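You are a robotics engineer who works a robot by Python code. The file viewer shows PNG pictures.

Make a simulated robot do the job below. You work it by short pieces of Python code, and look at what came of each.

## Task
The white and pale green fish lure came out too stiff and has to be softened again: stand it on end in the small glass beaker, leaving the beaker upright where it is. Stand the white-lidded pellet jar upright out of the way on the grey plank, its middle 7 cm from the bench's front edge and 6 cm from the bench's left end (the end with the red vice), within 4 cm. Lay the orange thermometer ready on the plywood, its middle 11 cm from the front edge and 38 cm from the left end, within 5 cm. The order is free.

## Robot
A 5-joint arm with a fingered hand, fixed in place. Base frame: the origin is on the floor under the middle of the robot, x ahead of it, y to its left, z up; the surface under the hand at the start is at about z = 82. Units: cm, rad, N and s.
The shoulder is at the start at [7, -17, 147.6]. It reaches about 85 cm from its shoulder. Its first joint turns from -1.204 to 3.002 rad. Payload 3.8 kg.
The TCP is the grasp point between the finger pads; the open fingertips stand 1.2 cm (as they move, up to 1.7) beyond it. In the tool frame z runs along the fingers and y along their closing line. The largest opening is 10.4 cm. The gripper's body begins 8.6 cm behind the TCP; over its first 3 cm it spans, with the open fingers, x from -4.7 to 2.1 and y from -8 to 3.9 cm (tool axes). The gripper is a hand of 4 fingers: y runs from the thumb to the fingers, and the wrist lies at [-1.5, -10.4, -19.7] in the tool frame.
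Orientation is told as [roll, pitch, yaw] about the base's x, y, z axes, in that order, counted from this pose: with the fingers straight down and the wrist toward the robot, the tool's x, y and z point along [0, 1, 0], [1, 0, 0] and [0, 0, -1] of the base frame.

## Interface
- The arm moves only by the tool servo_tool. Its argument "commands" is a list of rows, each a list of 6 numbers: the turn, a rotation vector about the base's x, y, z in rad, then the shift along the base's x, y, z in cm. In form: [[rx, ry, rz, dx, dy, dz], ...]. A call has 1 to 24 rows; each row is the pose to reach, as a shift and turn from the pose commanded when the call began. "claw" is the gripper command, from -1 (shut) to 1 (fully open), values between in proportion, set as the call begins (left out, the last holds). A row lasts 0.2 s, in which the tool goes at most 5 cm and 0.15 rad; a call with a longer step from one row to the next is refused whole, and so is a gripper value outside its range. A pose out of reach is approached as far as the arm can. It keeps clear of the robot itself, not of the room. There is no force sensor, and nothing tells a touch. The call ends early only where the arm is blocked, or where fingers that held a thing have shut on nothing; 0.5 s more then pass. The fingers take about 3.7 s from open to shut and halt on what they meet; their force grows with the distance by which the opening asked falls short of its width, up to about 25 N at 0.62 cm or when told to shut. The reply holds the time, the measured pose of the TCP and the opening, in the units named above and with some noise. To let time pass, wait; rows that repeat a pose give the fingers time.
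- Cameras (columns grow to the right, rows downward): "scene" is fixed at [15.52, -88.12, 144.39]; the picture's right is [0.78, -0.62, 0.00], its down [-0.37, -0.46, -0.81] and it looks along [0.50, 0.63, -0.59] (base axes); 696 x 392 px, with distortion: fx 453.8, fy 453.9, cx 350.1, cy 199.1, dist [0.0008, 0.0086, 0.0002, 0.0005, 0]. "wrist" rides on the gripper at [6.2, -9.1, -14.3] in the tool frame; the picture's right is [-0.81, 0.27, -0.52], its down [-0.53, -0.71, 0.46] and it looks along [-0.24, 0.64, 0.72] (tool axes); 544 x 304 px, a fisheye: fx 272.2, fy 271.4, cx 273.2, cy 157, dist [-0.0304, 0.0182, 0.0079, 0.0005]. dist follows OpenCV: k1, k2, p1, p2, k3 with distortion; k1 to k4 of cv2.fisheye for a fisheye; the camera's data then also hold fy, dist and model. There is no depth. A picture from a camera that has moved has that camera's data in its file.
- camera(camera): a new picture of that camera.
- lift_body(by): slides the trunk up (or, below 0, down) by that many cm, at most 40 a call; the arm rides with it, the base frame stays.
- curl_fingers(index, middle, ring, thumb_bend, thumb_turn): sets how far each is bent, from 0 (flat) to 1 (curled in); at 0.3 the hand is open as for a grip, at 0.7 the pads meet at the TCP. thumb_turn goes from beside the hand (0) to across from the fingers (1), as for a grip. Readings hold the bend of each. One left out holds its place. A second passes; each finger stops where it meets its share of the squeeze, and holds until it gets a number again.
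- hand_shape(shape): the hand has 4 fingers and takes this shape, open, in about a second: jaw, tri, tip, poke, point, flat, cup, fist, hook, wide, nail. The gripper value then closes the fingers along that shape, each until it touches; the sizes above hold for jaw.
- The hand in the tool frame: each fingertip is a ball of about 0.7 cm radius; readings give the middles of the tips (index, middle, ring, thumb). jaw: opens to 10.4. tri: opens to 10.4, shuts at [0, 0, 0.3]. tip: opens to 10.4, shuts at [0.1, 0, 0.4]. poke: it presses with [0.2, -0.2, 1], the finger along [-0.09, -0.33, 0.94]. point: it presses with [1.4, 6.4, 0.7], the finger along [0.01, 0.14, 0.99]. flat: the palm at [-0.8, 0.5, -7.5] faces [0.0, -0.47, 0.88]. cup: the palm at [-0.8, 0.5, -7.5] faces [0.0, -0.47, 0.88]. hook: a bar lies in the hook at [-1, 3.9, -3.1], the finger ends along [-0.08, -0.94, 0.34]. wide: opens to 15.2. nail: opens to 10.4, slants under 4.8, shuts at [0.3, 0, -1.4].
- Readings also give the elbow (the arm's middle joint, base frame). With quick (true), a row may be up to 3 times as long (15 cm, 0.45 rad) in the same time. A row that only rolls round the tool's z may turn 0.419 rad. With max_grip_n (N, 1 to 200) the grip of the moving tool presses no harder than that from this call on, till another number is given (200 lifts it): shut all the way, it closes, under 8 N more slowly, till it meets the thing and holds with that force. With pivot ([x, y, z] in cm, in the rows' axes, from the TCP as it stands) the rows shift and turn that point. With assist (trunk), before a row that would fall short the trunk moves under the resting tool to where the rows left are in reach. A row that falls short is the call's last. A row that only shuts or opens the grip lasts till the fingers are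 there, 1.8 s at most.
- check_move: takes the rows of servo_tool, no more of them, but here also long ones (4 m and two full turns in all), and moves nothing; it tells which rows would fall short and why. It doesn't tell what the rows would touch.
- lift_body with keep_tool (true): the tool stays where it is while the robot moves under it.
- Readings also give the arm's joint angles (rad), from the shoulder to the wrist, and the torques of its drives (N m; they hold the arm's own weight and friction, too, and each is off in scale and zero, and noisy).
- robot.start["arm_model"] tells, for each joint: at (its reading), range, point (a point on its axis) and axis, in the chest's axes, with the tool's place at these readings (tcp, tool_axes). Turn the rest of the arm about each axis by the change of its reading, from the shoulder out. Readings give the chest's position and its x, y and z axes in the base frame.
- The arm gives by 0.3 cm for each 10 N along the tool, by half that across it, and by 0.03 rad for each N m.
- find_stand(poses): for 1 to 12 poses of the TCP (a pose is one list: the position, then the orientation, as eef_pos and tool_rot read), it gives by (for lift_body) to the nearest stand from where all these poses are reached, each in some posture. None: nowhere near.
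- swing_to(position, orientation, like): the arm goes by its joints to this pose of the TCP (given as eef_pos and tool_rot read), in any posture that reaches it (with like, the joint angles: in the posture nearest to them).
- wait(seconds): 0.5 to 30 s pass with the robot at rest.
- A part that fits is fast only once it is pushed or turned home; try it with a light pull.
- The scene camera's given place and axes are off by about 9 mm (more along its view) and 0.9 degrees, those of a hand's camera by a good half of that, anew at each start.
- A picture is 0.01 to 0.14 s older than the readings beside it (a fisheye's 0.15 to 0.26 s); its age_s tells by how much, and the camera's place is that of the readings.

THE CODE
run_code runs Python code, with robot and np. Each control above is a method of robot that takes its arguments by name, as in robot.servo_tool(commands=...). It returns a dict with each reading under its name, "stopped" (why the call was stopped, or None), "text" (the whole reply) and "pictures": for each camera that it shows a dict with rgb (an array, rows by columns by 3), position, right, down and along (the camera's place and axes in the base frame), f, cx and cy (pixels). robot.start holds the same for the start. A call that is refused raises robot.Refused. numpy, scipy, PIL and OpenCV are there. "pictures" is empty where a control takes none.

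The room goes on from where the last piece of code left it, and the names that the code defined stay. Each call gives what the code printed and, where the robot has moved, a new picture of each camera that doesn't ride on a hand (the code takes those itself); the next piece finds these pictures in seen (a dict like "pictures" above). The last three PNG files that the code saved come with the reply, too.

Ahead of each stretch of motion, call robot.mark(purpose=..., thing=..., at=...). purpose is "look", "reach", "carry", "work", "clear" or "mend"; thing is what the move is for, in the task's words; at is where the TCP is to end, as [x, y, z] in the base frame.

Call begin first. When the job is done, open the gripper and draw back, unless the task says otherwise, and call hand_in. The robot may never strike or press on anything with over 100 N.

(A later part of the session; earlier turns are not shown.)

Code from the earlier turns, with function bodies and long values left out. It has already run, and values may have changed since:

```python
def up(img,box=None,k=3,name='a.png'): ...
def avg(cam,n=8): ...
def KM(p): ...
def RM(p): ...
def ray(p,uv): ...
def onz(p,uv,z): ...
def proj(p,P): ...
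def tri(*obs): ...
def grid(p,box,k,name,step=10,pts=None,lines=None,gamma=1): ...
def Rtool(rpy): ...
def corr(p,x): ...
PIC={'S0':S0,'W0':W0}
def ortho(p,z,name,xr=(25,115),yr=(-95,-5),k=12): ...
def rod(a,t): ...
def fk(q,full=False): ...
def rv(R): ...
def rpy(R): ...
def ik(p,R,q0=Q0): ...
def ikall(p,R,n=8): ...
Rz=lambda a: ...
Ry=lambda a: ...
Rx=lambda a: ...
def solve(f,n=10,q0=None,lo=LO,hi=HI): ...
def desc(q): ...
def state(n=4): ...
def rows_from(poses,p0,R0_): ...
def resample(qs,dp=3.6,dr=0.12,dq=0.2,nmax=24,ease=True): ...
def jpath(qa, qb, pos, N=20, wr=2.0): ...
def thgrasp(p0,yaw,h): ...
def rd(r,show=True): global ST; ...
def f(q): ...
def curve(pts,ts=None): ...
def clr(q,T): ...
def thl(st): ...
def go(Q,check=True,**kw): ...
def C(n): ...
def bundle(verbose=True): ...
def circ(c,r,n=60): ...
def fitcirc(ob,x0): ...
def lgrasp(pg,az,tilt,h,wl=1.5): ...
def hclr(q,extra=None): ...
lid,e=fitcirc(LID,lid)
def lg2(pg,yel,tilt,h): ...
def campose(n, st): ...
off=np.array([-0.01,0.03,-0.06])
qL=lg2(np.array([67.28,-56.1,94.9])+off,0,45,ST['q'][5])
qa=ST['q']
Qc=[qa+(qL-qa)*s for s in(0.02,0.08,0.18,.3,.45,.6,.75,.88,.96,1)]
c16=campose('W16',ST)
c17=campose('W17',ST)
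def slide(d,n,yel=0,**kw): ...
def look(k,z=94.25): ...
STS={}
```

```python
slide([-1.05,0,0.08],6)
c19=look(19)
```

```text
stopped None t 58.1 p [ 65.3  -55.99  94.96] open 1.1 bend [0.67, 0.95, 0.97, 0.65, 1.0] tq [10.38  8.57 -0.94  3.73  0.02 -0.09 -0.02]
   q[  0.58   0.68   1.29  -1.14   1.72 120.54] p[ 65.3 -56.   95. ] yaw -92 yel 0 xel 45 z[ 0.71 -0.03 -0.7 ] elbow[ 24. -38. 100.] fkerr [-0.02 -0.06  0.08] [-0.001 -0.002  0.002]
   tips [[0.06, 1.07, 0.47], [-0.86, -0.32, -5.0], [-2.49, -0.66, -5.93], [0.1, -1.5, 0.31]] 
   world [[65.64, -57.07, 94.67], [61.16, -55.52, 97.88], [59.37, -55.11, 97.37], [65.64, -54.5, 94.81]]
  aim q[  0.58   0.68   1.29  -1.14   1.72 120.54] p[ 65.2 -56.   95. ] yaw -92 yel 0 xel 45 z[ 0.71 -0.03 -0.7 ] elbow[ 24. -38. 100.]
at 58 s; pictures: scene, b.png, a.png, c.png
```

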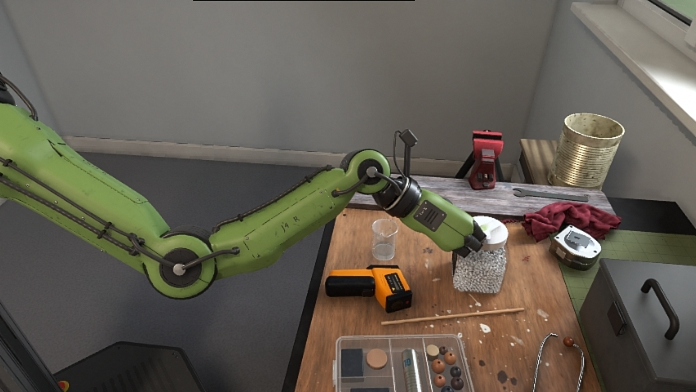

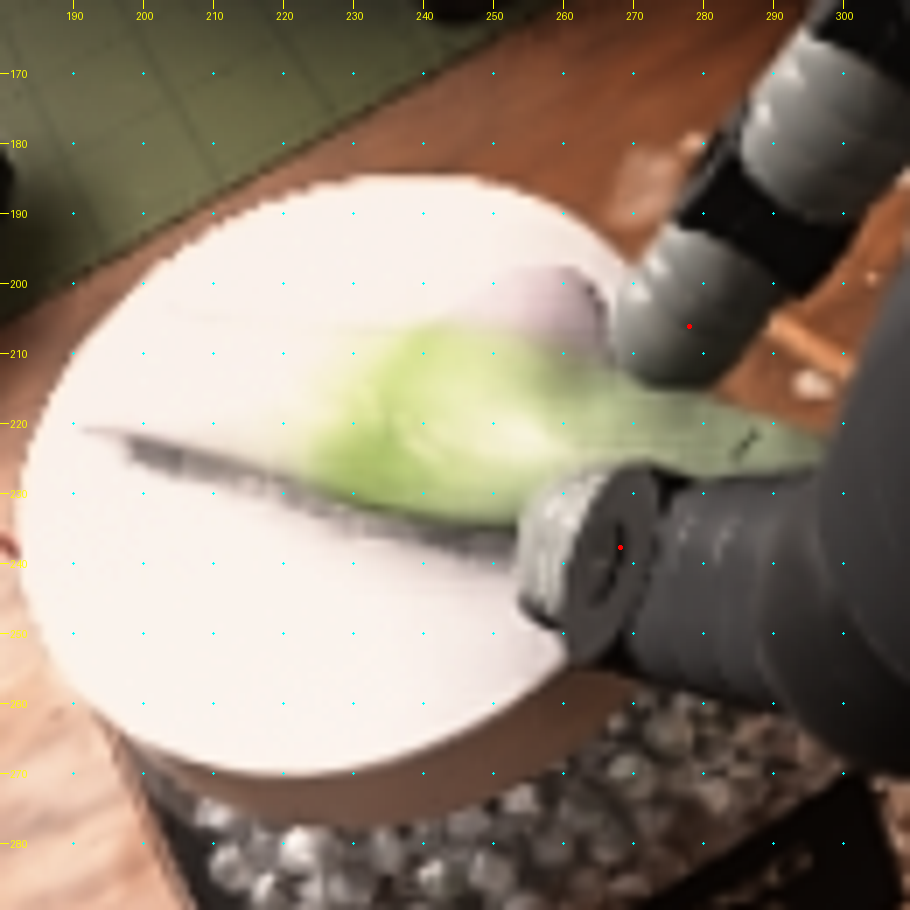

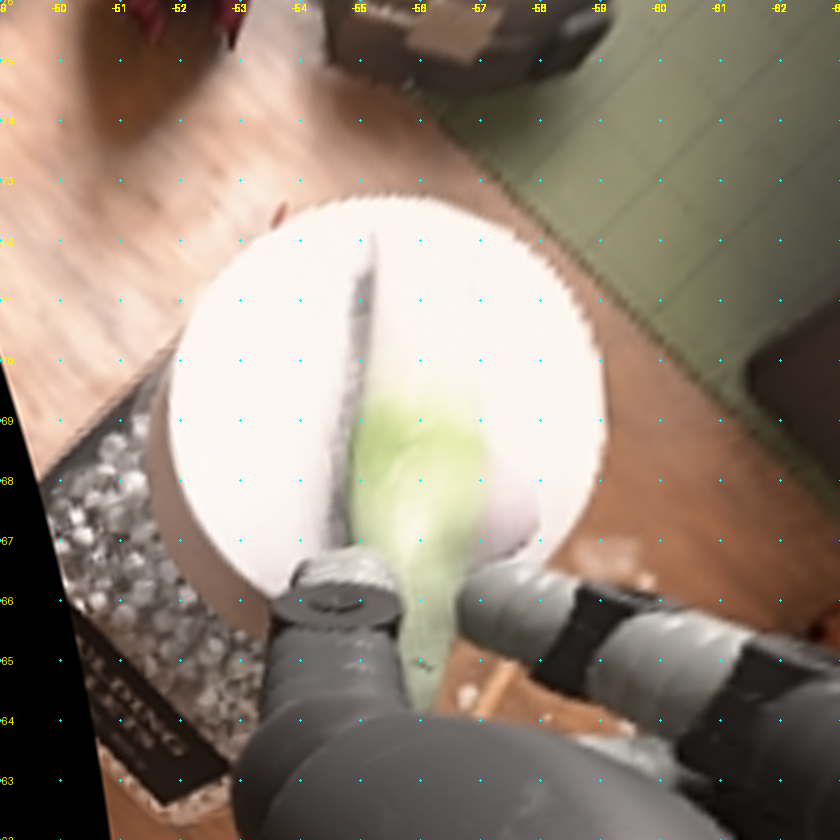

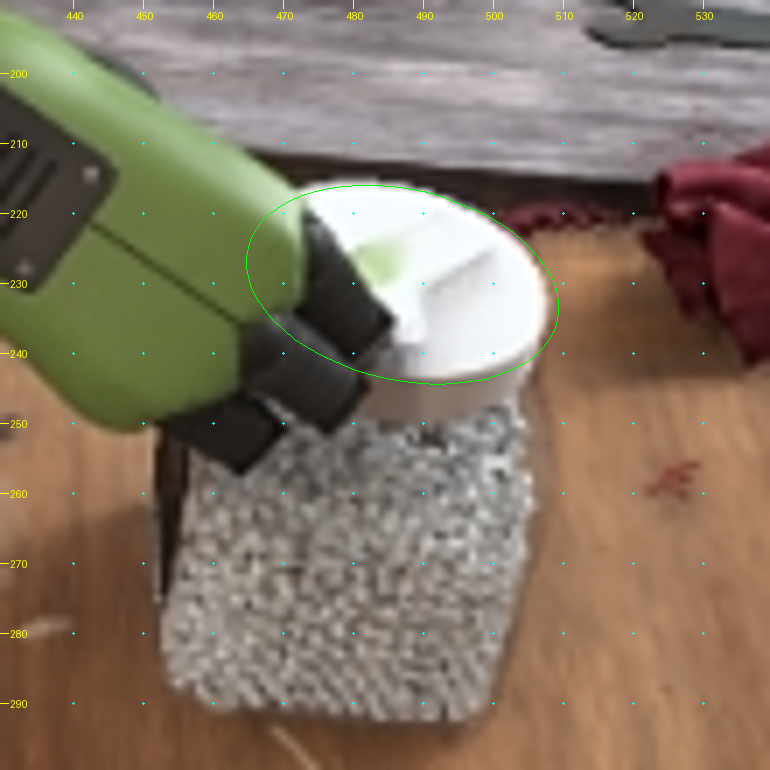

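```python
robot.mark(purpose='mend',thing='white and pale green fish lure',at=[64.75,-55.85,94.47])
qa=ST['q'];p0,R=fk(qa)
qs=[lg2(p0+np.array(d),0.8,45,qa[5]) for d in([-0.1,0.05,0.03],[-0.35,0.12,0],[-0.52,0.17,-0.15],[-0.55,0.17,-0.35],[-0.55,0.17,-0.44])]
go([qa]*3+qs,claw=-0.54,max_grip_n=10)
c20=look(20)
```

```text
stopped None t 60.8 p [ 64.76 -55.91  94.29] open 2.29 bend [0.6, 0.93, 0.95, 0.6, 1.0] tq [12.38  8.84 -0.96  4.76  0.02  0.67  0.11]
   q[  0.55   0.69   1.32  -1.15   1.73 120.53] p[ 64.6 -56.   94.4] yaw -92 yel 1 xel 45 z[ 0.7  -0.03 -0.71] elbow[ 23. -39. 100.] fkerr [-0.14 -0.05  0.1 ] [ 0.     0.001 -0.001]
   tips [[-0.01, 1.89, 0.4], [-0.91, -0.37, -4.75], [-2.5, -0.67, -5.61], [0.03, -2.03, 0.3]] 
   world [[64.97, -57.81, 94.02], [60.78, -55.38, 97.01], [59.05, -55.03, 96.49], [65.06, -53.89, 94.08]]
  aim q[  0.55   0.69   1.32  -1.15   1.72 120.54] p[ 64.7 -55.9  94.6] yaw -92 yel 1 xel 45 z[ 0.71 -0.03 -0.71] elbow[ 23. -39. 100.]
at 61 s; pictures: scene, b.png, a.png, c.png
```

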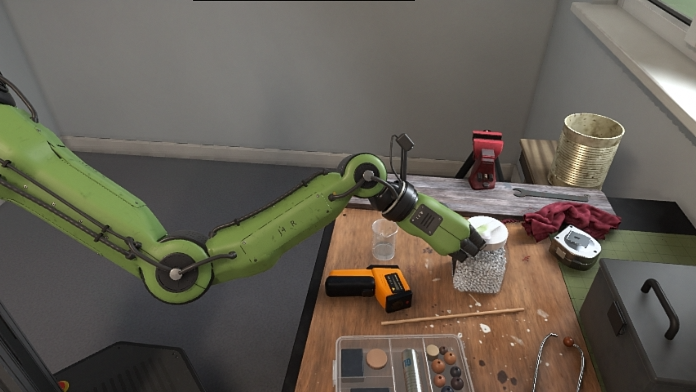

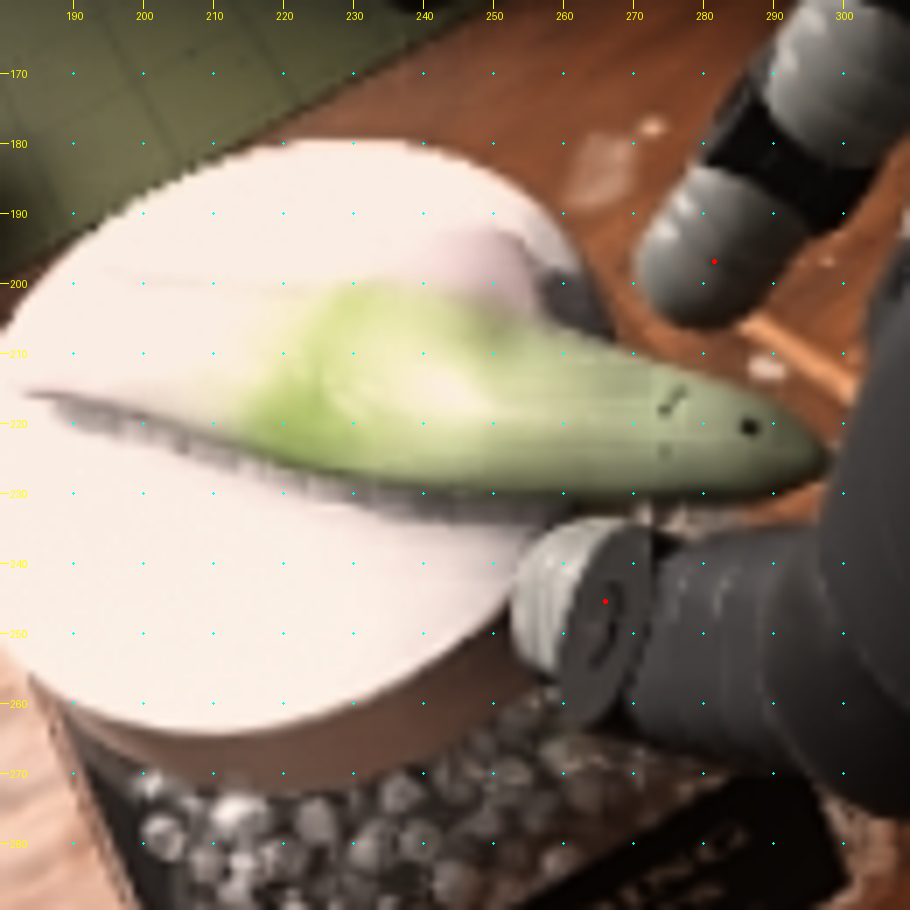

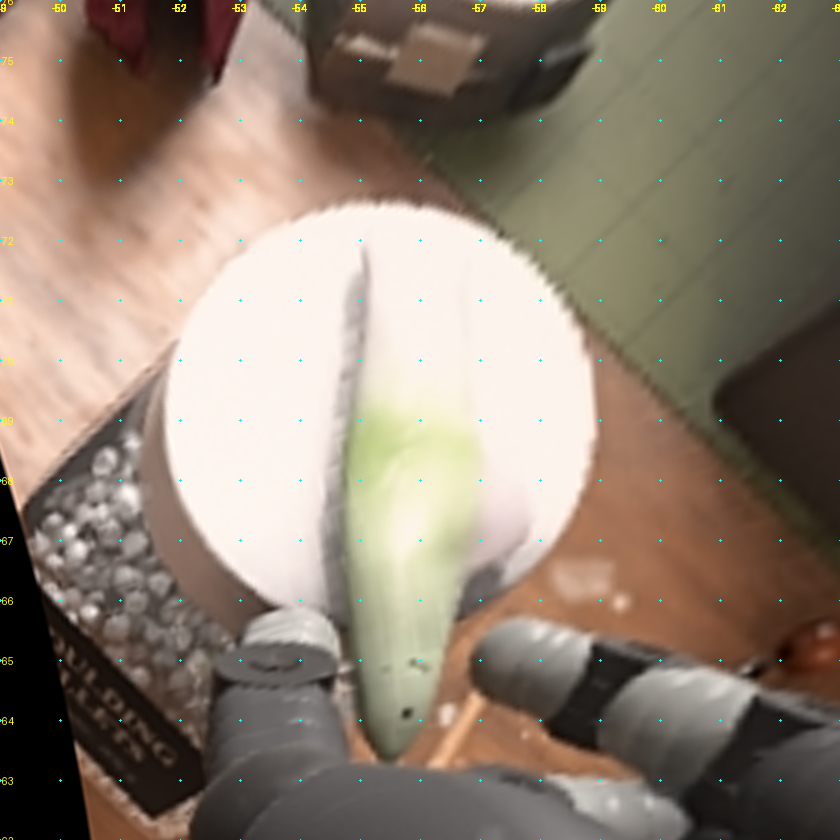

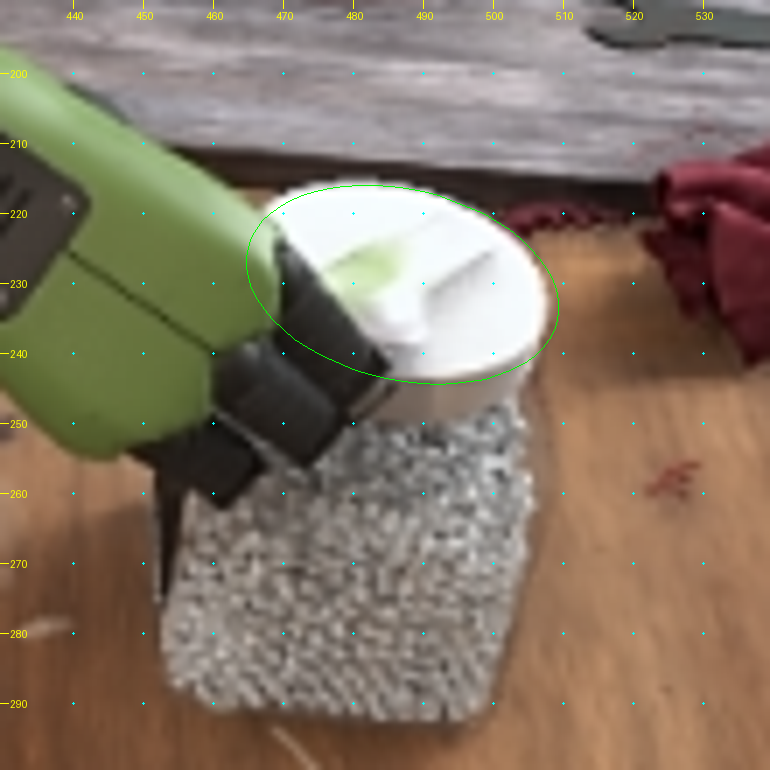

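```python
rd(robot.servo_tool(commands=[[0,0,0,0.1,0.1,0.1]]*6,claw=-1,max_grip_n=3))
c21=look(21)
```

```text
stopped None t 62.1 p [ 64.77 -55.8   94.44] open 0.85 bend [0.65, 0.96, 0.98, 0.65, 1.0] tq [12.05  9.59 -0.92  5.08  0.04  0.69  0.12]
   q[  0.56   0.69   1.32  -1.15   1.73 120.53] p[ 64.7 -55.9  94.4] yaw -92 yel 0 xel 45 z[ 0.7  -0.03 -0.71] elbow[ 23. -38. 100.] fkerr [-0.09 -0.06 -0.03] [0.002 0.002 0.   ]
   tips [[0.1, 1.09, 0.44], [-0.86, -0.35, -5.19], [-2.53, -0.54, -6.0], [-0.05, -1.5, 0.23]] 
   world [[65.12, -56.9, 94.21], [60.51, -55.28, 97.5], [58.76, -55.04, 96.9], [64.95, -54.31, 94.23]]
at 62 s; pictures: scene, b.png, a.png, c.png
```

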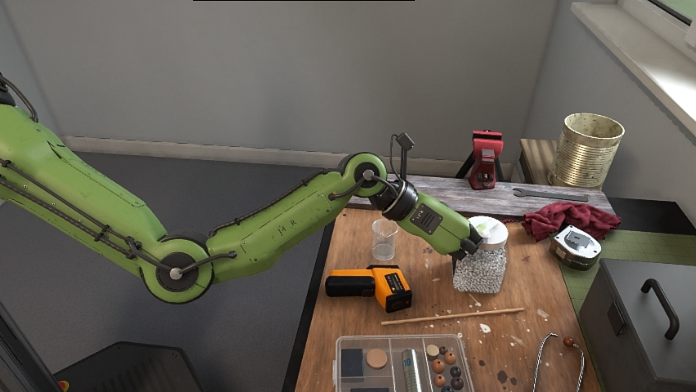

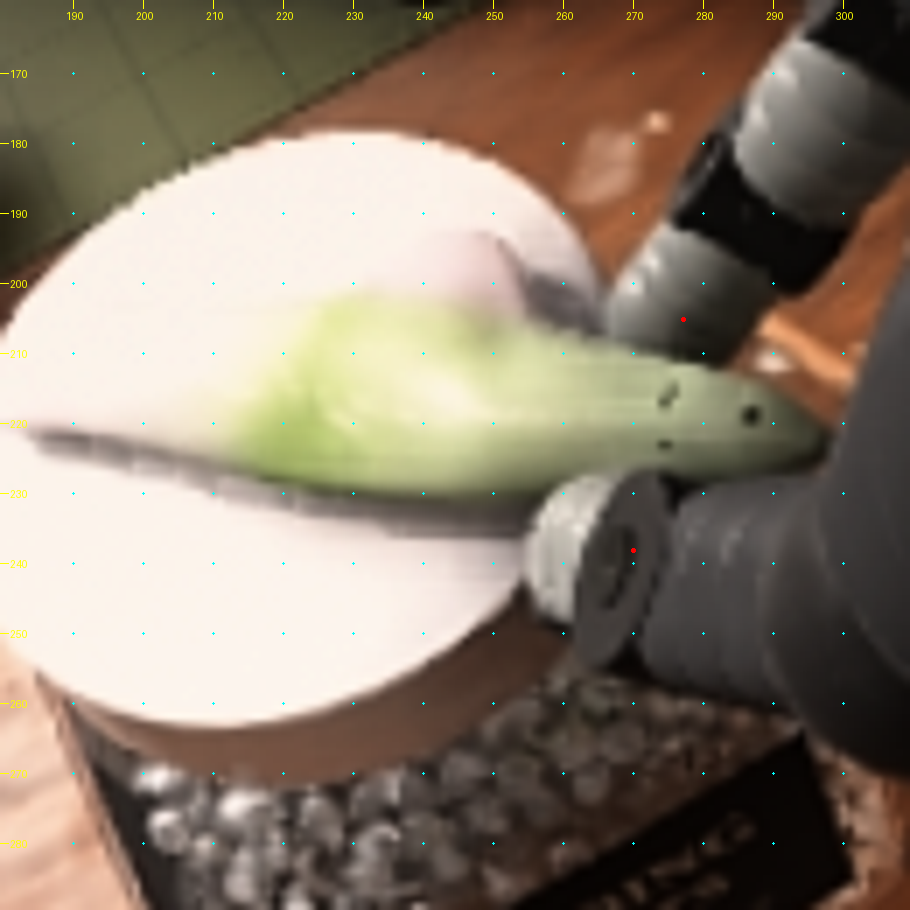

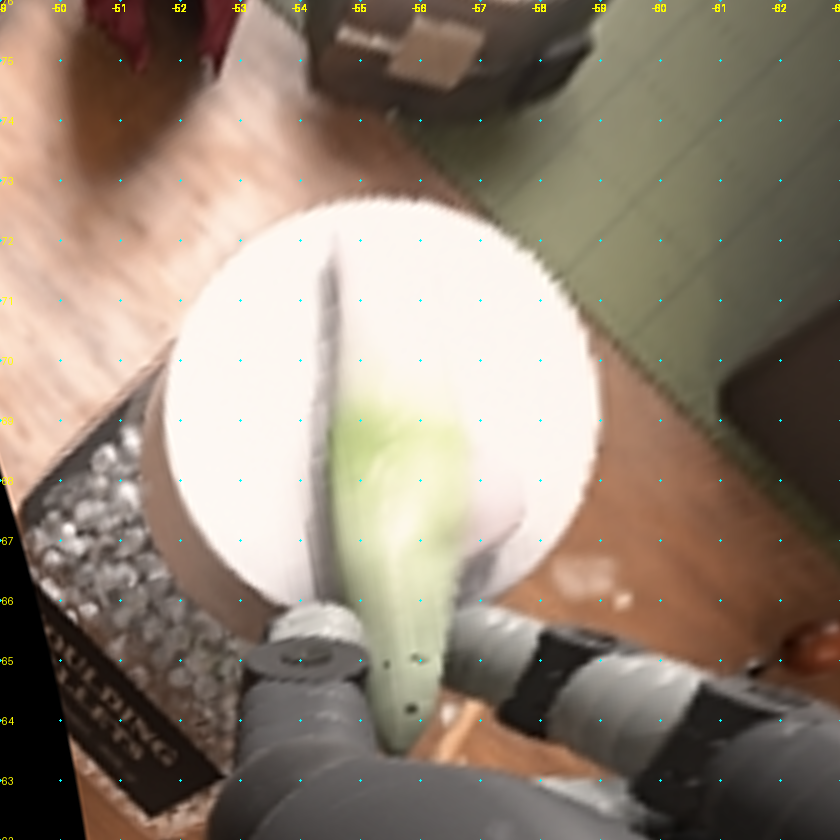

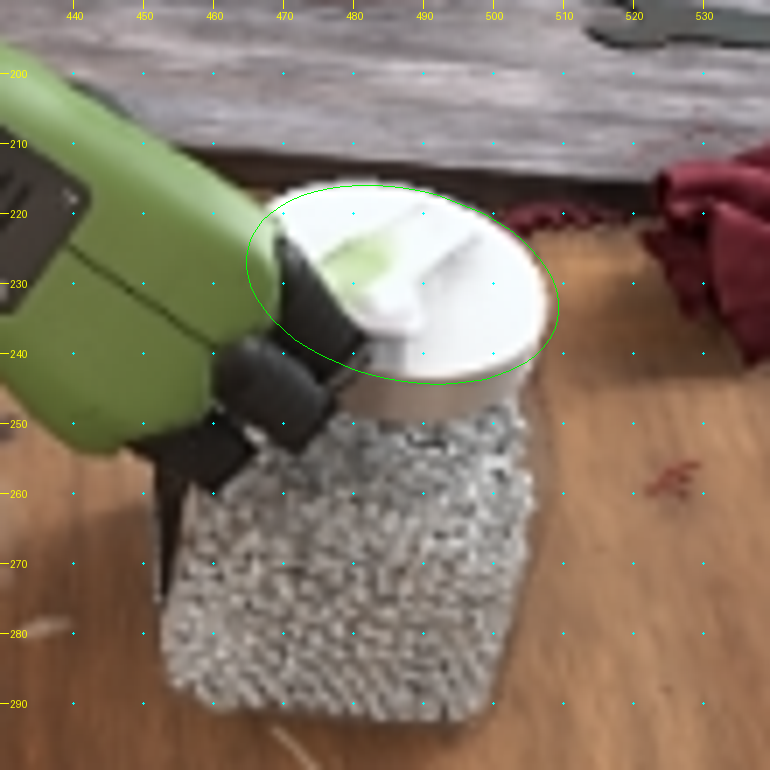

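```python
robot.mark(purpose='carry',thing='white and pale green fish lure',at=[59.8,-40.4,90.3])
rd(robot.lift_body(by=2.5))
c22=look(22,96.7)
```

```text
stopped None t 63.1 p [ 64.82 -55.89  96.75] open 0.84 bend [0.65, 0.97, 0.99, 0.65, 1.0] tq [13.19  8.96 -0.56  5.47  0.    0.55  0.01]
   q[  0.56   0.69   1.31  -1.15   1.73 122.94] p[ 64.7 -55.9  96.8] yaw -92 yel 0 xel 45 z[ 0.7  -0.03 -0.71] elbow[ 23. -38. 102.] fkerr [-0.14 -0.01  0.02] [-0.    -0.     0.001]
   tips [[0.1, 1.09, 0.44], [-0.86, -0.46, -5.23], [-2.58, -0.67, -6.14], [-0.05, -1.5, 0.23]] 
   world [[65.16, -56.99, 96.52], [60.54, -55.26, 99.85], [58.69, -54.99, 99.28], [65.0, -54.4, 96.54]]
at 63 s; pictures: scene, b.png, a.png, c.png
```

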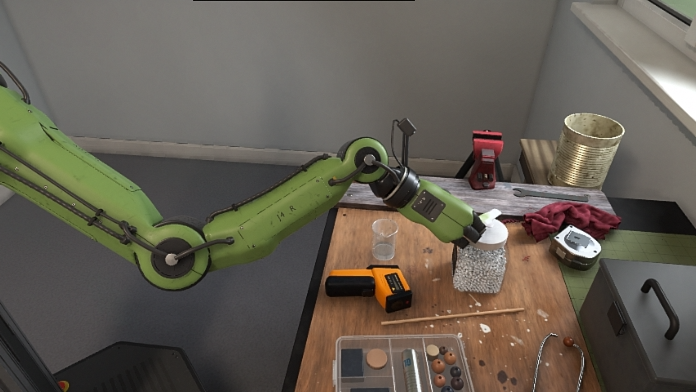

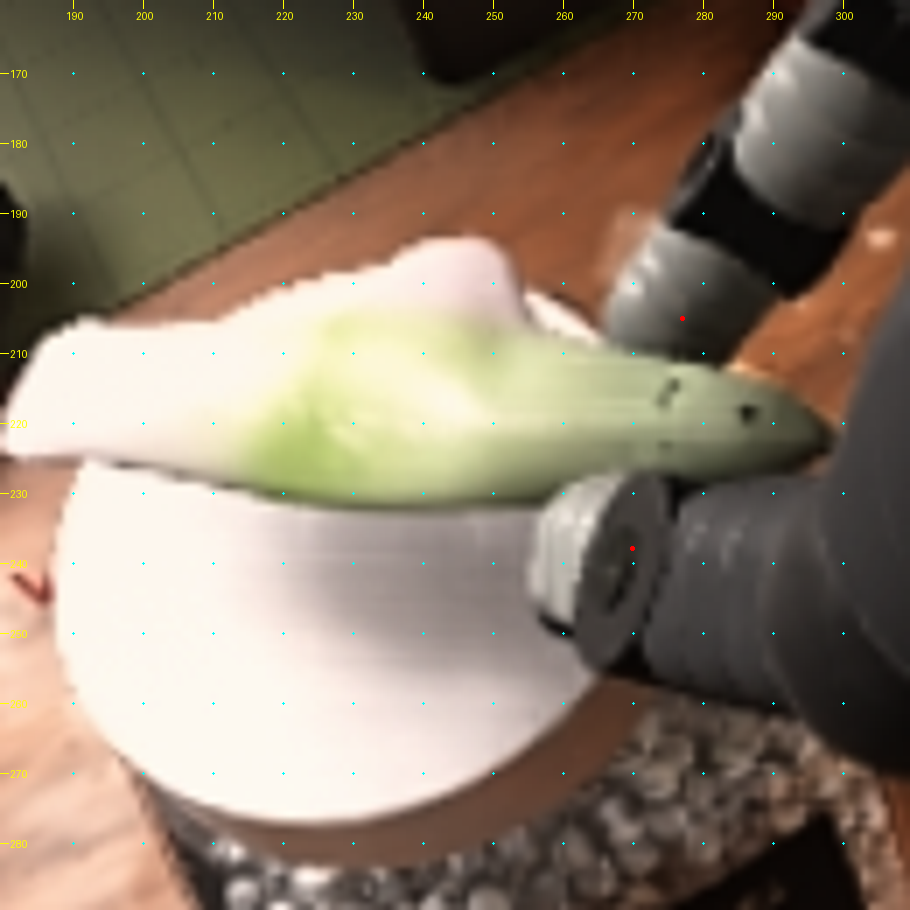

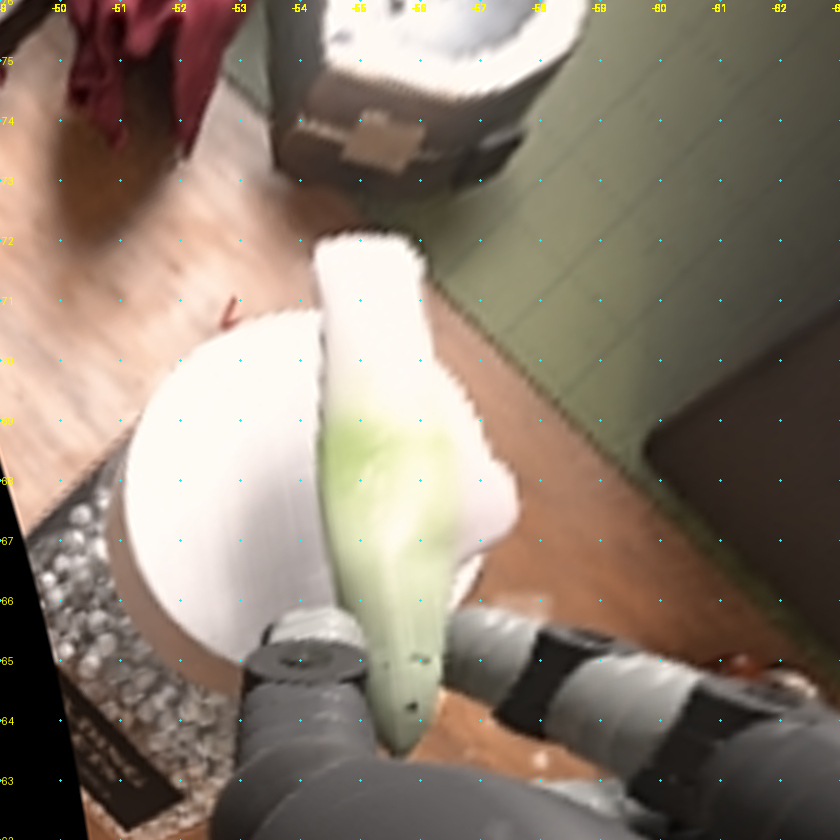

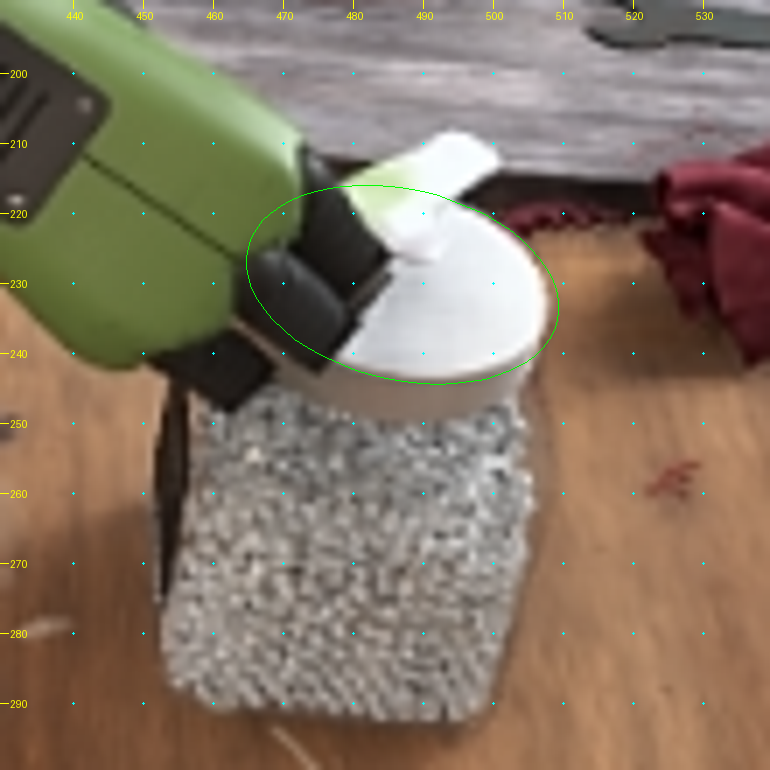

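```python
s22=C('S22')
tl=tri((s22,(494.3,208.3)),(c22,(180.5,223.5)));tr=tri((s22,(501,212.5)),(c22,(187.5,206)));fn=tri((s22,(492.3,226)),(c22,(248,193.5)));print(tl,tr,fn)
ns=onz(c22,(298,222.3),96.6);bk=onz(c22,(240,232.3),96.5);print(ns,bk)
p,R=fk(ST['q']);p=(p+ST['p'])/2
LU=(np.array([ns,tl[0],tr[0],fn[0],bk])-p)@R;print(LU)
BK={'S0':[(371.8,226.5),(375,220.7),(384,218.5),(393,220.8),(397.3,227),(395,232),(375,232),(379,234.2)],'W0':[(227,214),(230,207),(239,202.7),(248,206.2),(253.5,216),(253,223),(231,225),(237,229.3)],'W1':[(13,295.7),(22,299.5),(5,298.5)],'W5':[(270,143.5),(263,146),(276.5,149.5)]}
rim,e=fitcirc(BK,[59.8,-40.4,88.8,2.4]);print(rim,e)
BB={'S0':[(372.3,253),(376,258),(383,259.8),(390,258.3),(394,253)],'W0':[(215.5,226),(219,234),(226,237.5)],'W5':[(210.5,166),(213,176),(213,153)],'W6':[(238,167),(241,179),(241.5,151)]}
bot,e=fitcirc(BB,[59.8,-40.4,82.3,2.2]);print(bot,e)
grid(C('S22'),(362,210,407,265),16,'a.png',step=5,lines=[circ(rim,rim[3]),circ(bot,bot[3])])
grid(C('W0'),(205,192,265,247),16,'b.png',step=5,lines=[circ(rim,rim[3]),circ(bot,bot[3])])
```

```text
(array([ 72.39, -54.64,  96.08]), array([0.05, 0.05])) (array([ 72.31, -56.17,  96.22]), array([0.04, 0.04])) (array([ 67.63, -57.79,  96.59]), array([0.1, 0.1]))
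[ 63.434 -55.723  96.6  ] [ 67.125 -54.526  96.5  ]
[[-1.051 -0.128 -0.819]
 [ 4.914 -1.512  5.827]
 [ 4.983  0.021  5.716]
 [ 1.954  1.798  2.204]
 [ 1.475 -1.448  1.817]]
[ 60.75  -39.78   88.023   2.711] [-0.2 -0.1 -0.7 -1.2 -2.3 -1.7 -0.3 -0.4 -4.1 -7.8 -5.2 -1.1  2.5  4.3
  0.4  2.7  6.9  1.3  8.3 -2.9 -8.1  1.5]
[ 59.818 -40.544  82.143   2.081] [ 0.6  0.  -0.5 -0.6  0.2 -0.5 -0.2  0.1 -1.  -0.6 -0.4  0.7  1.2  0.5]
at 63 s; pictures: a.png, b.png
```

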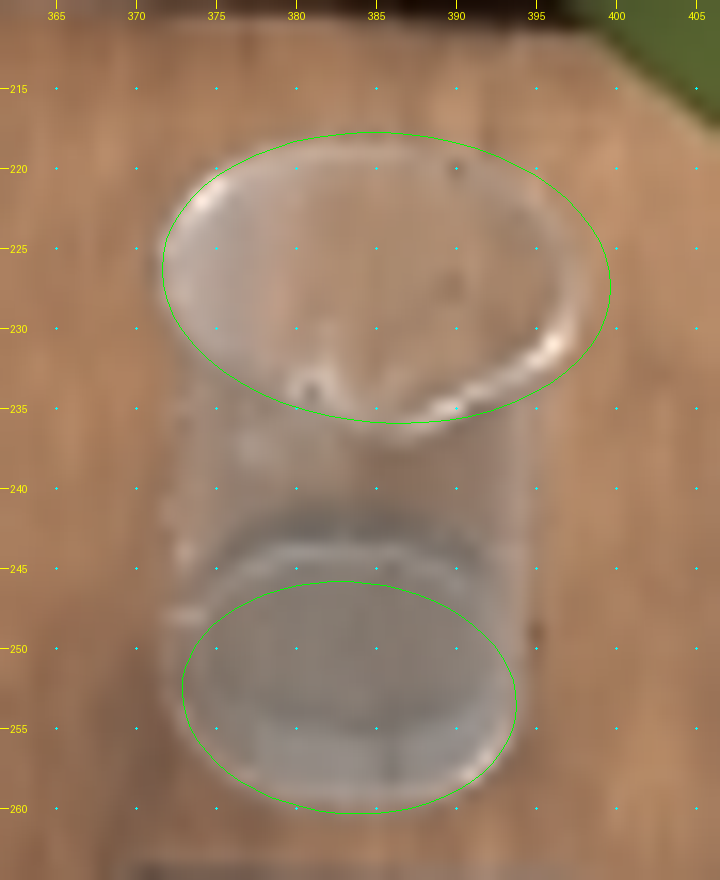

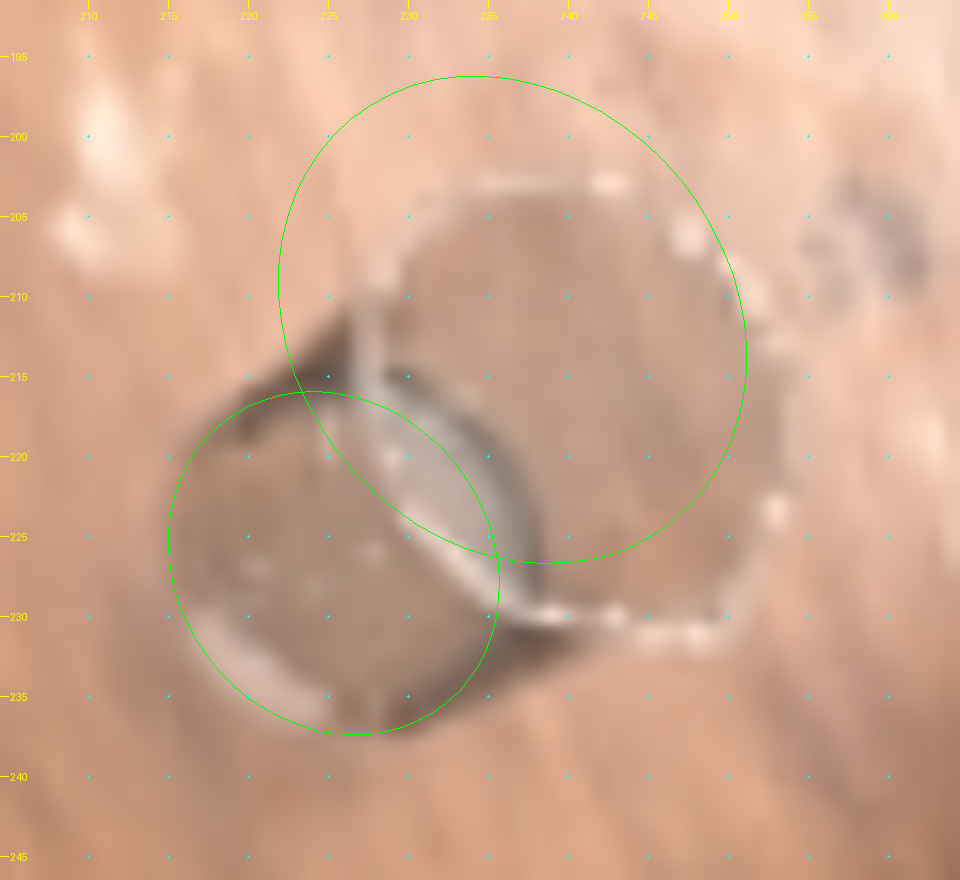

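```python
BK.pop('W1');rim,e=fitcirc(BK,[59.8,-40.4,88.8,2.4]);print(rim,e)
BC=(rim[:2]+bot[:2])/2
def lrel(LU,ztail,h,q0):
    tail=(LU[1]+LU[2])/2; ax=tail-LU[0]; ax/=np.linalg.norm(ax); mid=(LU[3]+LU[4])/2
    def f(q):
        p,R=fk(q); return np.r_[30*((p+R@mid)[:2]-BC),30*((p+R@tail)[2]-ztail),57*(R@ax-[0,0,-1]),10*(q[5]-h)]
    return solve(f,1,q0)[0]
e,qR=lrel(LU,90.3,ST['q'][5],np.array([.4,.44,1.8,-1.3,-.7,123]));print(e,desc(qR),hclr(qR))
p,R=fk(qR);print((p+LU@R.T).round(2))
qd=qR.copy();qd[5]-=7.4;print(desc(qd),hclr(qd))
qa=ST['q'];pa_,pb_=fk(qa)[0],fk(qR)[0]
Qc=resample(jpath(qa,qR,curve([pa_,[62.8,-52,99],[60.5,-46,99.3],pb_],[0,.27,.62,1]),N=24),dp=3,dr=0.125,dq=0.16);print(len(Qc))
for q in Qc:
    p,R=fk(q);X=p+LU@R.T;t=(X[1]+X[2])/2
    print(desc(q)[:120],t.round(1),hclr(q,np.c_[LU,np.full(5,.3)]))
```

```text
[ 59.749 -40.492  89.048   2.414] [-0.1  0.1  0.   0.2  0.2  0.2  0.1  0.2  0.5 -0.1 -0.   0.  -0.3 -0.4
  0.3  0.  -0.6 -0.3  0.6]
1.5305329749846655e-12 q[  0.44   0.48   1.85  -1.41  -0.41 122.94] p[ 59.4 -40.5  97.9] yaw 10 yel 4 xel -42 z[ 0.17 -0.65 -0.74] elbow[ 22. -33.  97.] beaker 7.6(1) jar 12.0(0) lid 13.1(0) th1 11.7(1) th2 10.9(1) bench 13.6
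[[ 59.24 -40.75  99.23]
 [ 58.5  -40.95  90.23]
 [ 59.98 -40.56  90.37]
 [ 61.39 -40.19  95.12]
 [ 58.18 -40.84  95.5 ]]
q[  0.44   0.48   1.85  -1.41  -0.41 115.54] p[ 59.4 -40.5  90.5] yaw 10 yel 4 xel -42 z[ 0.17 -0.65 -0.74] elbow[ 22. -33.  90.] beaker 0.6(1) jar 10.6(0) lid 12.5(0) th1 5.6(1) th2 4.1(1) bench 6.2
20
q[  0.55   0.69   1.33  -1.16   1.69 122.94] p[ 64.6 -55.6  97. ] yaw -90 yel 2 xel 44 z[ 0.69 -0.03 -0.72] elbow[ 23. - [ 72.1 -55.   96.2] beaker 11.7(1) jar 3.6(1) lid 2.0(12) th1 16.0(7) th2 11.9(5) bench 12.8
q[  0.54   0.69   1.36  -1.17   1.61 122.94] p[ 64.3 -55.1  97.4] yaw -87 yel 5 xel 41 z[ 0.66 -0.03 -0.75] elbow[ 23. - [ 71.8 -54.1  96.3] beaker 11.4(1) jar 3.6(12) lid 2.0(12) th1 16.3(7) th2 11.9(1) bench 12.8
q[  0.53   0.7    1.41  -1.2    1.5  122.94] p[ 63.9 -54.4  98. ] yaw -83 yel 9 xel 37 z[ 0.61 -0.04 -0.79] elbow[ 23. - [ 71.2 -53.   96.3] beaker 10.9(1) jar 3.6(12) lid 2.1(12) th1 16.6(7) th2 11.8(1) bench 12.8
q[  0.52   0.7    1.45  -1.22   1.39 122.94] p[ 63.5 -53.6  98.5] yaw -78 yel 12 xel 32 z[ 0.57 -0.06 -0.82] elbow[ 23.  [ 70.6 -51.8  96.2] beaker 10.5(1) jar 3.5(12) lid 2.3(12) th1 17.0(7) th2 11.7(1) bench 12.7
q[  0.52   0.7    1.49  -1.24   1.28 122.94] p[ 63.1 -52.8  98.8] yaw -73 yel 15 xel 27 z[ 0.52 -0.08 -0.85] elbow[ 22.  [ 69.9 -50.7  96. ] beaker 10.1(1) jar 3.3(12) lid 2.3(13) th1 16.5(1) th2 11.5(1) bench 12.4
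q[  0.51   0.69   1.53  -1.25   1.17 122.94] p[ 62.8 -51.9  99. ] yaw -67 yel 18 xel 22 z[ 0.47 -0.11 -0.87] elbow[ 22.  [ 69.2 -49.6  95.6] beaker 9.6(1) jar 3.1(12) lid 2.6(13) th1 15.8(1) th2 11.3(1) bench 12.0
q[  0.5    0.69   1.57  -1.27   1.05 122.94] p[ 62.4 -51.   99.1] yaw -62 yel 20 xel 17 z[ 0.43 -0.14 -0.89] elbow[ 22.  [ 68.4 -48.5  95.1] beaker 9.1(1) jar 3.2(13) lid 3.3(13) th1 15.2(1) th2 11.1(1) bench 11.5
q[  0.49   0.68   1.6   -1.28   0.94 122.94] p[ 62.  -50.1  99.2] yaw -55 yel 21 xel 12 z[ 0.38 -0.17 -0.91] elbow[ 22.  [ 67.5 -47.4  94.7] beaker 8.5(12) jar 3.5(13) lid 4.2(13) th1 14.5(1) th2 10.9(1) bench 11.0
q[  0.48   0.67   1.64  -1.3    0.82 122.94] p[ 61.6 -49.1  99.2] yaw -49 yel 23 xel 6 z[ 0.34 -0.21 -0.92] elbow[ 22. - [ 66.7 -46.4  94.2] beaker 7.1(12) jar 4.1(13) lid 5.3(13) th1 13.9(1) th2 10.8(1) bench 10.5
q[  0.47   0.66   1.67  -1.32   0.71 122.94] p[ 61.2 -48.1  99.3] yaw -43 yel 23 xel 1 z[ 0.3  -0.25 -0.92] elbow[ 22. - [ 65.7 -45.4  93.8] beaker 5.9(12) jar 5.0(13) lid 6.4(14) th1 13.5(1) th2 10.4(12) bench 10.1
q[  0.47   0.65   1.71  -1.33   0.59 122.94] p[ 60.8 -47.2  99.3] yaw -36 yel 23 xel -4 z[ 0.27 -0.29 -0.92] elbow[ 22.  [ 64.9 -44.5  93.3] beaker 4.7(12) jar 6.0(13) lid 7.3(14) th1 13.1(1) th2 9.7(12) bench 9.7
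q[  0.46   0.63   1.73  -1.34   0.47 122.94] p[ 60.6 -46.2  99.3] yaw -30 yel 22 xel -9 z[ 0.24 -0.34 -0.91] elbow[ 22.  [ 64.  -43.8  92.9] beaker 3.8(12) jar 6.9(13) lid 8.1(0) th1 12.8(1) th2 9.0(12) bench 9.3
q[  0.46   0.61   1.76  -1.35   0.34 122.94] p[ 60.3 -45.4  99.3] yaw -23 yel 21 xel -15 z[ 0.21 -0.38 -0.9 ] elbow[ 22. [ 63.2 -43.1  92.6] beaker 3.1(12) jar 7.8(13) lid 8.7(0) th1 12.5(1) th2 8.4(12) bench 9.0
q[  0.46   0.59   1.78  -1.36   0.22 122.94] p[ 60.1 -44.5  99.2] yaw -17 yel 19 xel -20 z[ 0.19 -0.43 -0.88] elbow[ 22. [ 62.5 -42.5  92.2] beaker 2.6(12) jar 8.7(13) lid 9.4(0) th1 12.0(12) th2 7.9(12) bench 8.6
q[  0.45   0.57   1.8   -1.37   0.1  122.94] p[ 59.9 -43.7  99. ] yaw -11 yel 17 xel -25 z[ 0.17 -0.48 -0.86] elbow[ 22. [ 61.7 -42.   91.8] beaker 2.2(12) jar 9.5(14) lid 10.1(0) th1 11.1(12) th2 7.4(12) bench 8.2
q[  0.45   0.55   1.81  -1.38  -0.03 122.94] p[ 59.8 -42.8  98.8] yaw -6 yel 14 xel -29 z[ 0.16 -0.53 -0.83] elbow[ 22.  [ 61.  -41.6  91.4] beaker 1.9(12) jar 10.2(14) lid 10.8(0) th1 10.4(12) th2 6.9(12) bench 7.9
q[  0.45   0.53   1.83  -1.39  -0.15 122.94] p[ 59.6 -42.1  98.6] yaw -0 yel 11 xel -34 z[ 0.16 -0.57 -0.81] elbow[ 22.  [ 60.4 -41.3  91. ] beaker 1.5(12) jar 10.7(0) lid 11.5(0) th1 9.6(12) th2 6.5(12) bench 7.5
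q[  0.44   0.51   1.84  -1.4   -0.27 122.94] p[ 59.5 -41.3  98.3] yaw 5 yel 8 xel -38 z[ 0.16 -0.61 -0.77] elbow[ 22. -3 [ 59.8 -41.   90.6] beaker 1.2(12) jar 11.3(0) lid 12.3(0) th1 9.0(12) th2 6.1(12) bench 7.2
q[  0.44   0.49   1.84  -1.41  -0.36 122.94] p[ 59.4 -40.8  98. ] yaw 8 yel 5 xel -41 z[ 0.16 -0.64 -0.75] elbow[ 22. -3 [ 59.4 -40.8  90.4] beaker 1.0(12) jar 11.7(0) lid 12.8(0) th1 8.6(12) th2 5.9(12) bench 7.0
q[  0.44   0.48   1.85  -1.41  -0.41 122.94] p[ 59.4 -40.5  97.9] yaw 10 yel 4 xel -42 z[ 0.17 -0.65 -0.74] elbow[ 22. - [ 59.2 -40.8  90.3] beaker 0.9(12) jar 12.0(0) lid 13.1(0) th1 8.4(12) th2 5.8(12) bench 6.9
at 63 s; pictures: none, as the robot has not moved
```

```python
e,qR=lrel(LU,90.5,ST['q'][5],qR);pb_=fk(qR)[0]
Qc=resample(jpath(qa,qR,curve([pa_,[62.8,-52,99],[60.5,-46,99.4],pb_],[0,.27,.62,1]),N=24),dp=3,dr=0.115,dq=0.16);print(len(Qc))
go(Qc)
def lookb(k):
    PIC['W%d'%k]=avg('wrist',12);PIC['S%d'%k]=avg('scene',12);STS[k]=ST
    c=campose('W%d'%k,ST); p,R=fk(ST['q']);p=(p+ST['p'])/2;X=p+LU@R.T;print(X.round(2))
    grid(c,(150,140,320,280),6.5,'b.png',pts=X,lines=[circ(rim,rim[3]),circ(bot,bot[3])]);grid(C('S%d'%k),(345,170,425,265),11,'a.png',pts=X,lines=[circ(rim,rim[3]),circ(bot,bot[3])])
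    return c
c23=lookb(23)
```

```text
21
stopped None t 67.7 p [ 59.53 -40.56  98.32] open 0.96 bend [0.66, 0.97, 0.99, 0.65, 1.0] tq [11.59  5.55 -0.63  4.41  0.02  0.71  0.16]
   q[  0.44   0.48   1.85  -1.42  -0.41 122.94] p[ 59.4 -40.5  98.2] yaw 10 yel 4 xel -42 z[ 0.17 -0.66 -0.74] elbow[ 23. -33.  97.] fkerr [-0.1   0.07 -0.13] [ 0.     0.    -0.001]
   tips [[0.11, 1.06, 0.32], [-0.86, -0.46, -5.23], [-2.58, -0.67, -6.14], [-0.05, -1.5, 0.23]] 
   world [[60.62, -40.51, 98.08], [58.28, -37.84, 102.72], [58.06, -38.54, 104.53], [58.1, -41.01, 98.08]]
  aim q[  0.44   0.48   1.85  -1.42  -0.41 122.94] p[ 59.4 -40.5  98.1] yaw 10 yel 4 xel -42 z[ 0.16 -0.65 -0.74] elbow[ 23. -33.  97.]
[[ 59.3  -40.78  99.55]
 [ 58.56 -41.    90.55]
 [ 60.04 -40.61  90.69]
 [ 61.45 -40.23  95.44]
 [ 58.24 -40.88  95.82]]
at 68 s; pictures: scene, b.png, a.png
```

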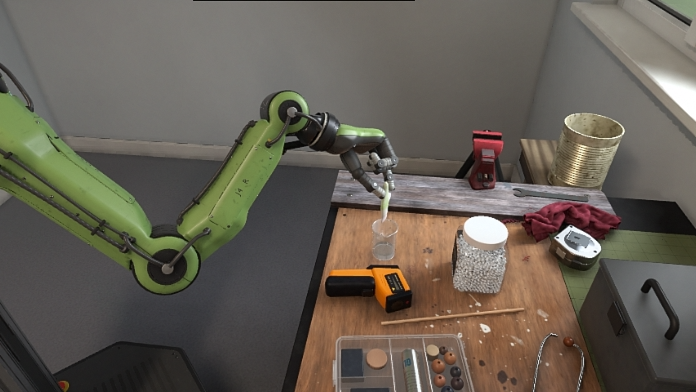

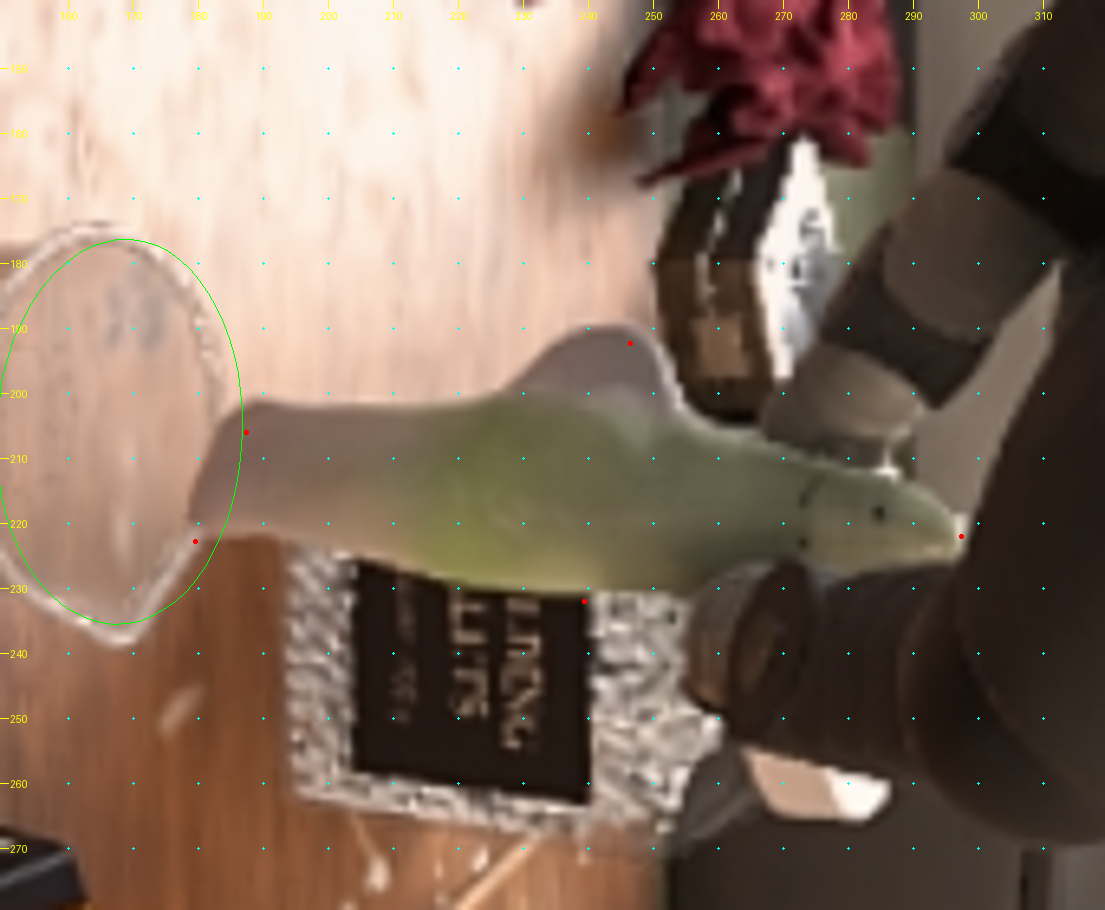

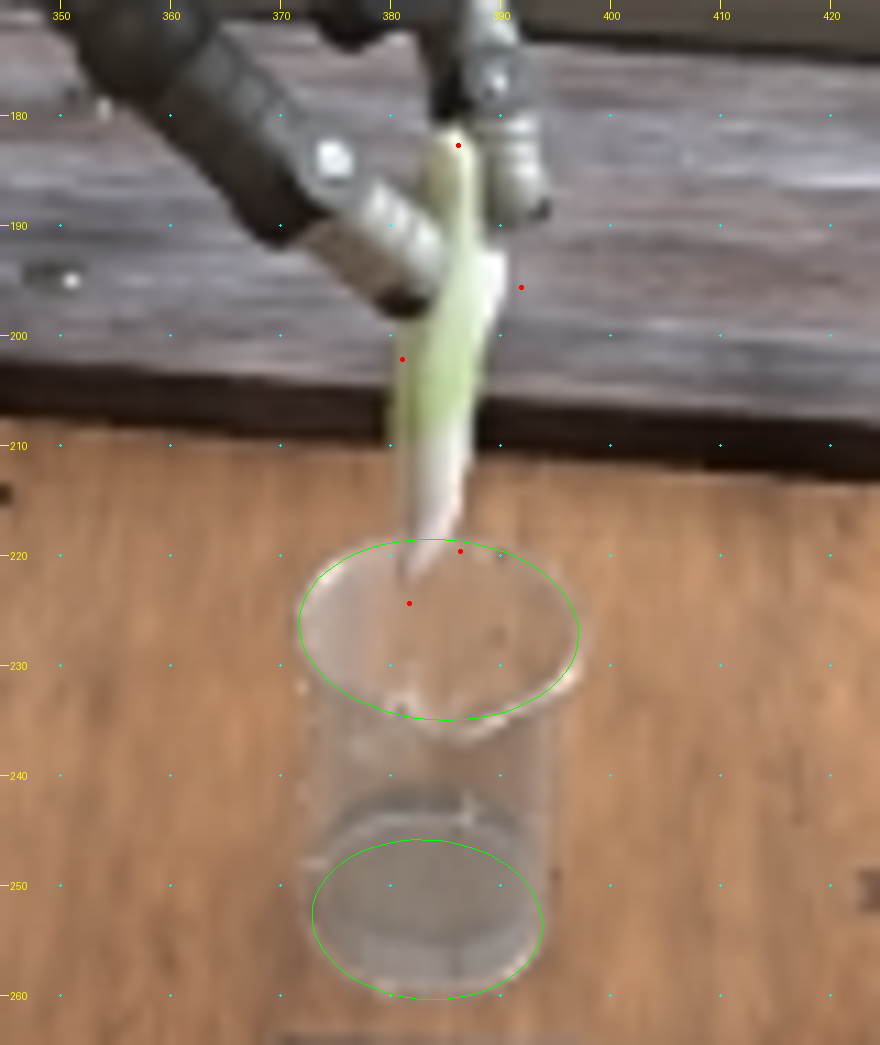

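```python
s23=C('S23')
X=[tri((s23,a),(c23,b)) for a,b in[((385.5,181.3),(297.5,222.5)),((381.3,222),(178.7,220.5)),((385.3,217.3),(186.5,202)),((389.8,194),(244.5,189.6))]]
for x in X:print(x)
grid(c23,(70,150,200,260),9,'b.png',lines=[circ(rim,rim[3]),circ(bot,bot[3])],gamma=1.6)
```

```text
(array([ 59.22, -40.64,  99.69]), array([0.11, 0.11]))
(array([ 58.62, -40.67,  90.74]), array([0.13, 0.13]))
(array([ 60.1 , -40.17,  90.86]), array([0.07, 0.07]))
(array([ 61.3 , -39.77,  95.53]), array([0.07, 0.07]))
at 68 s; pictures: b.png
```

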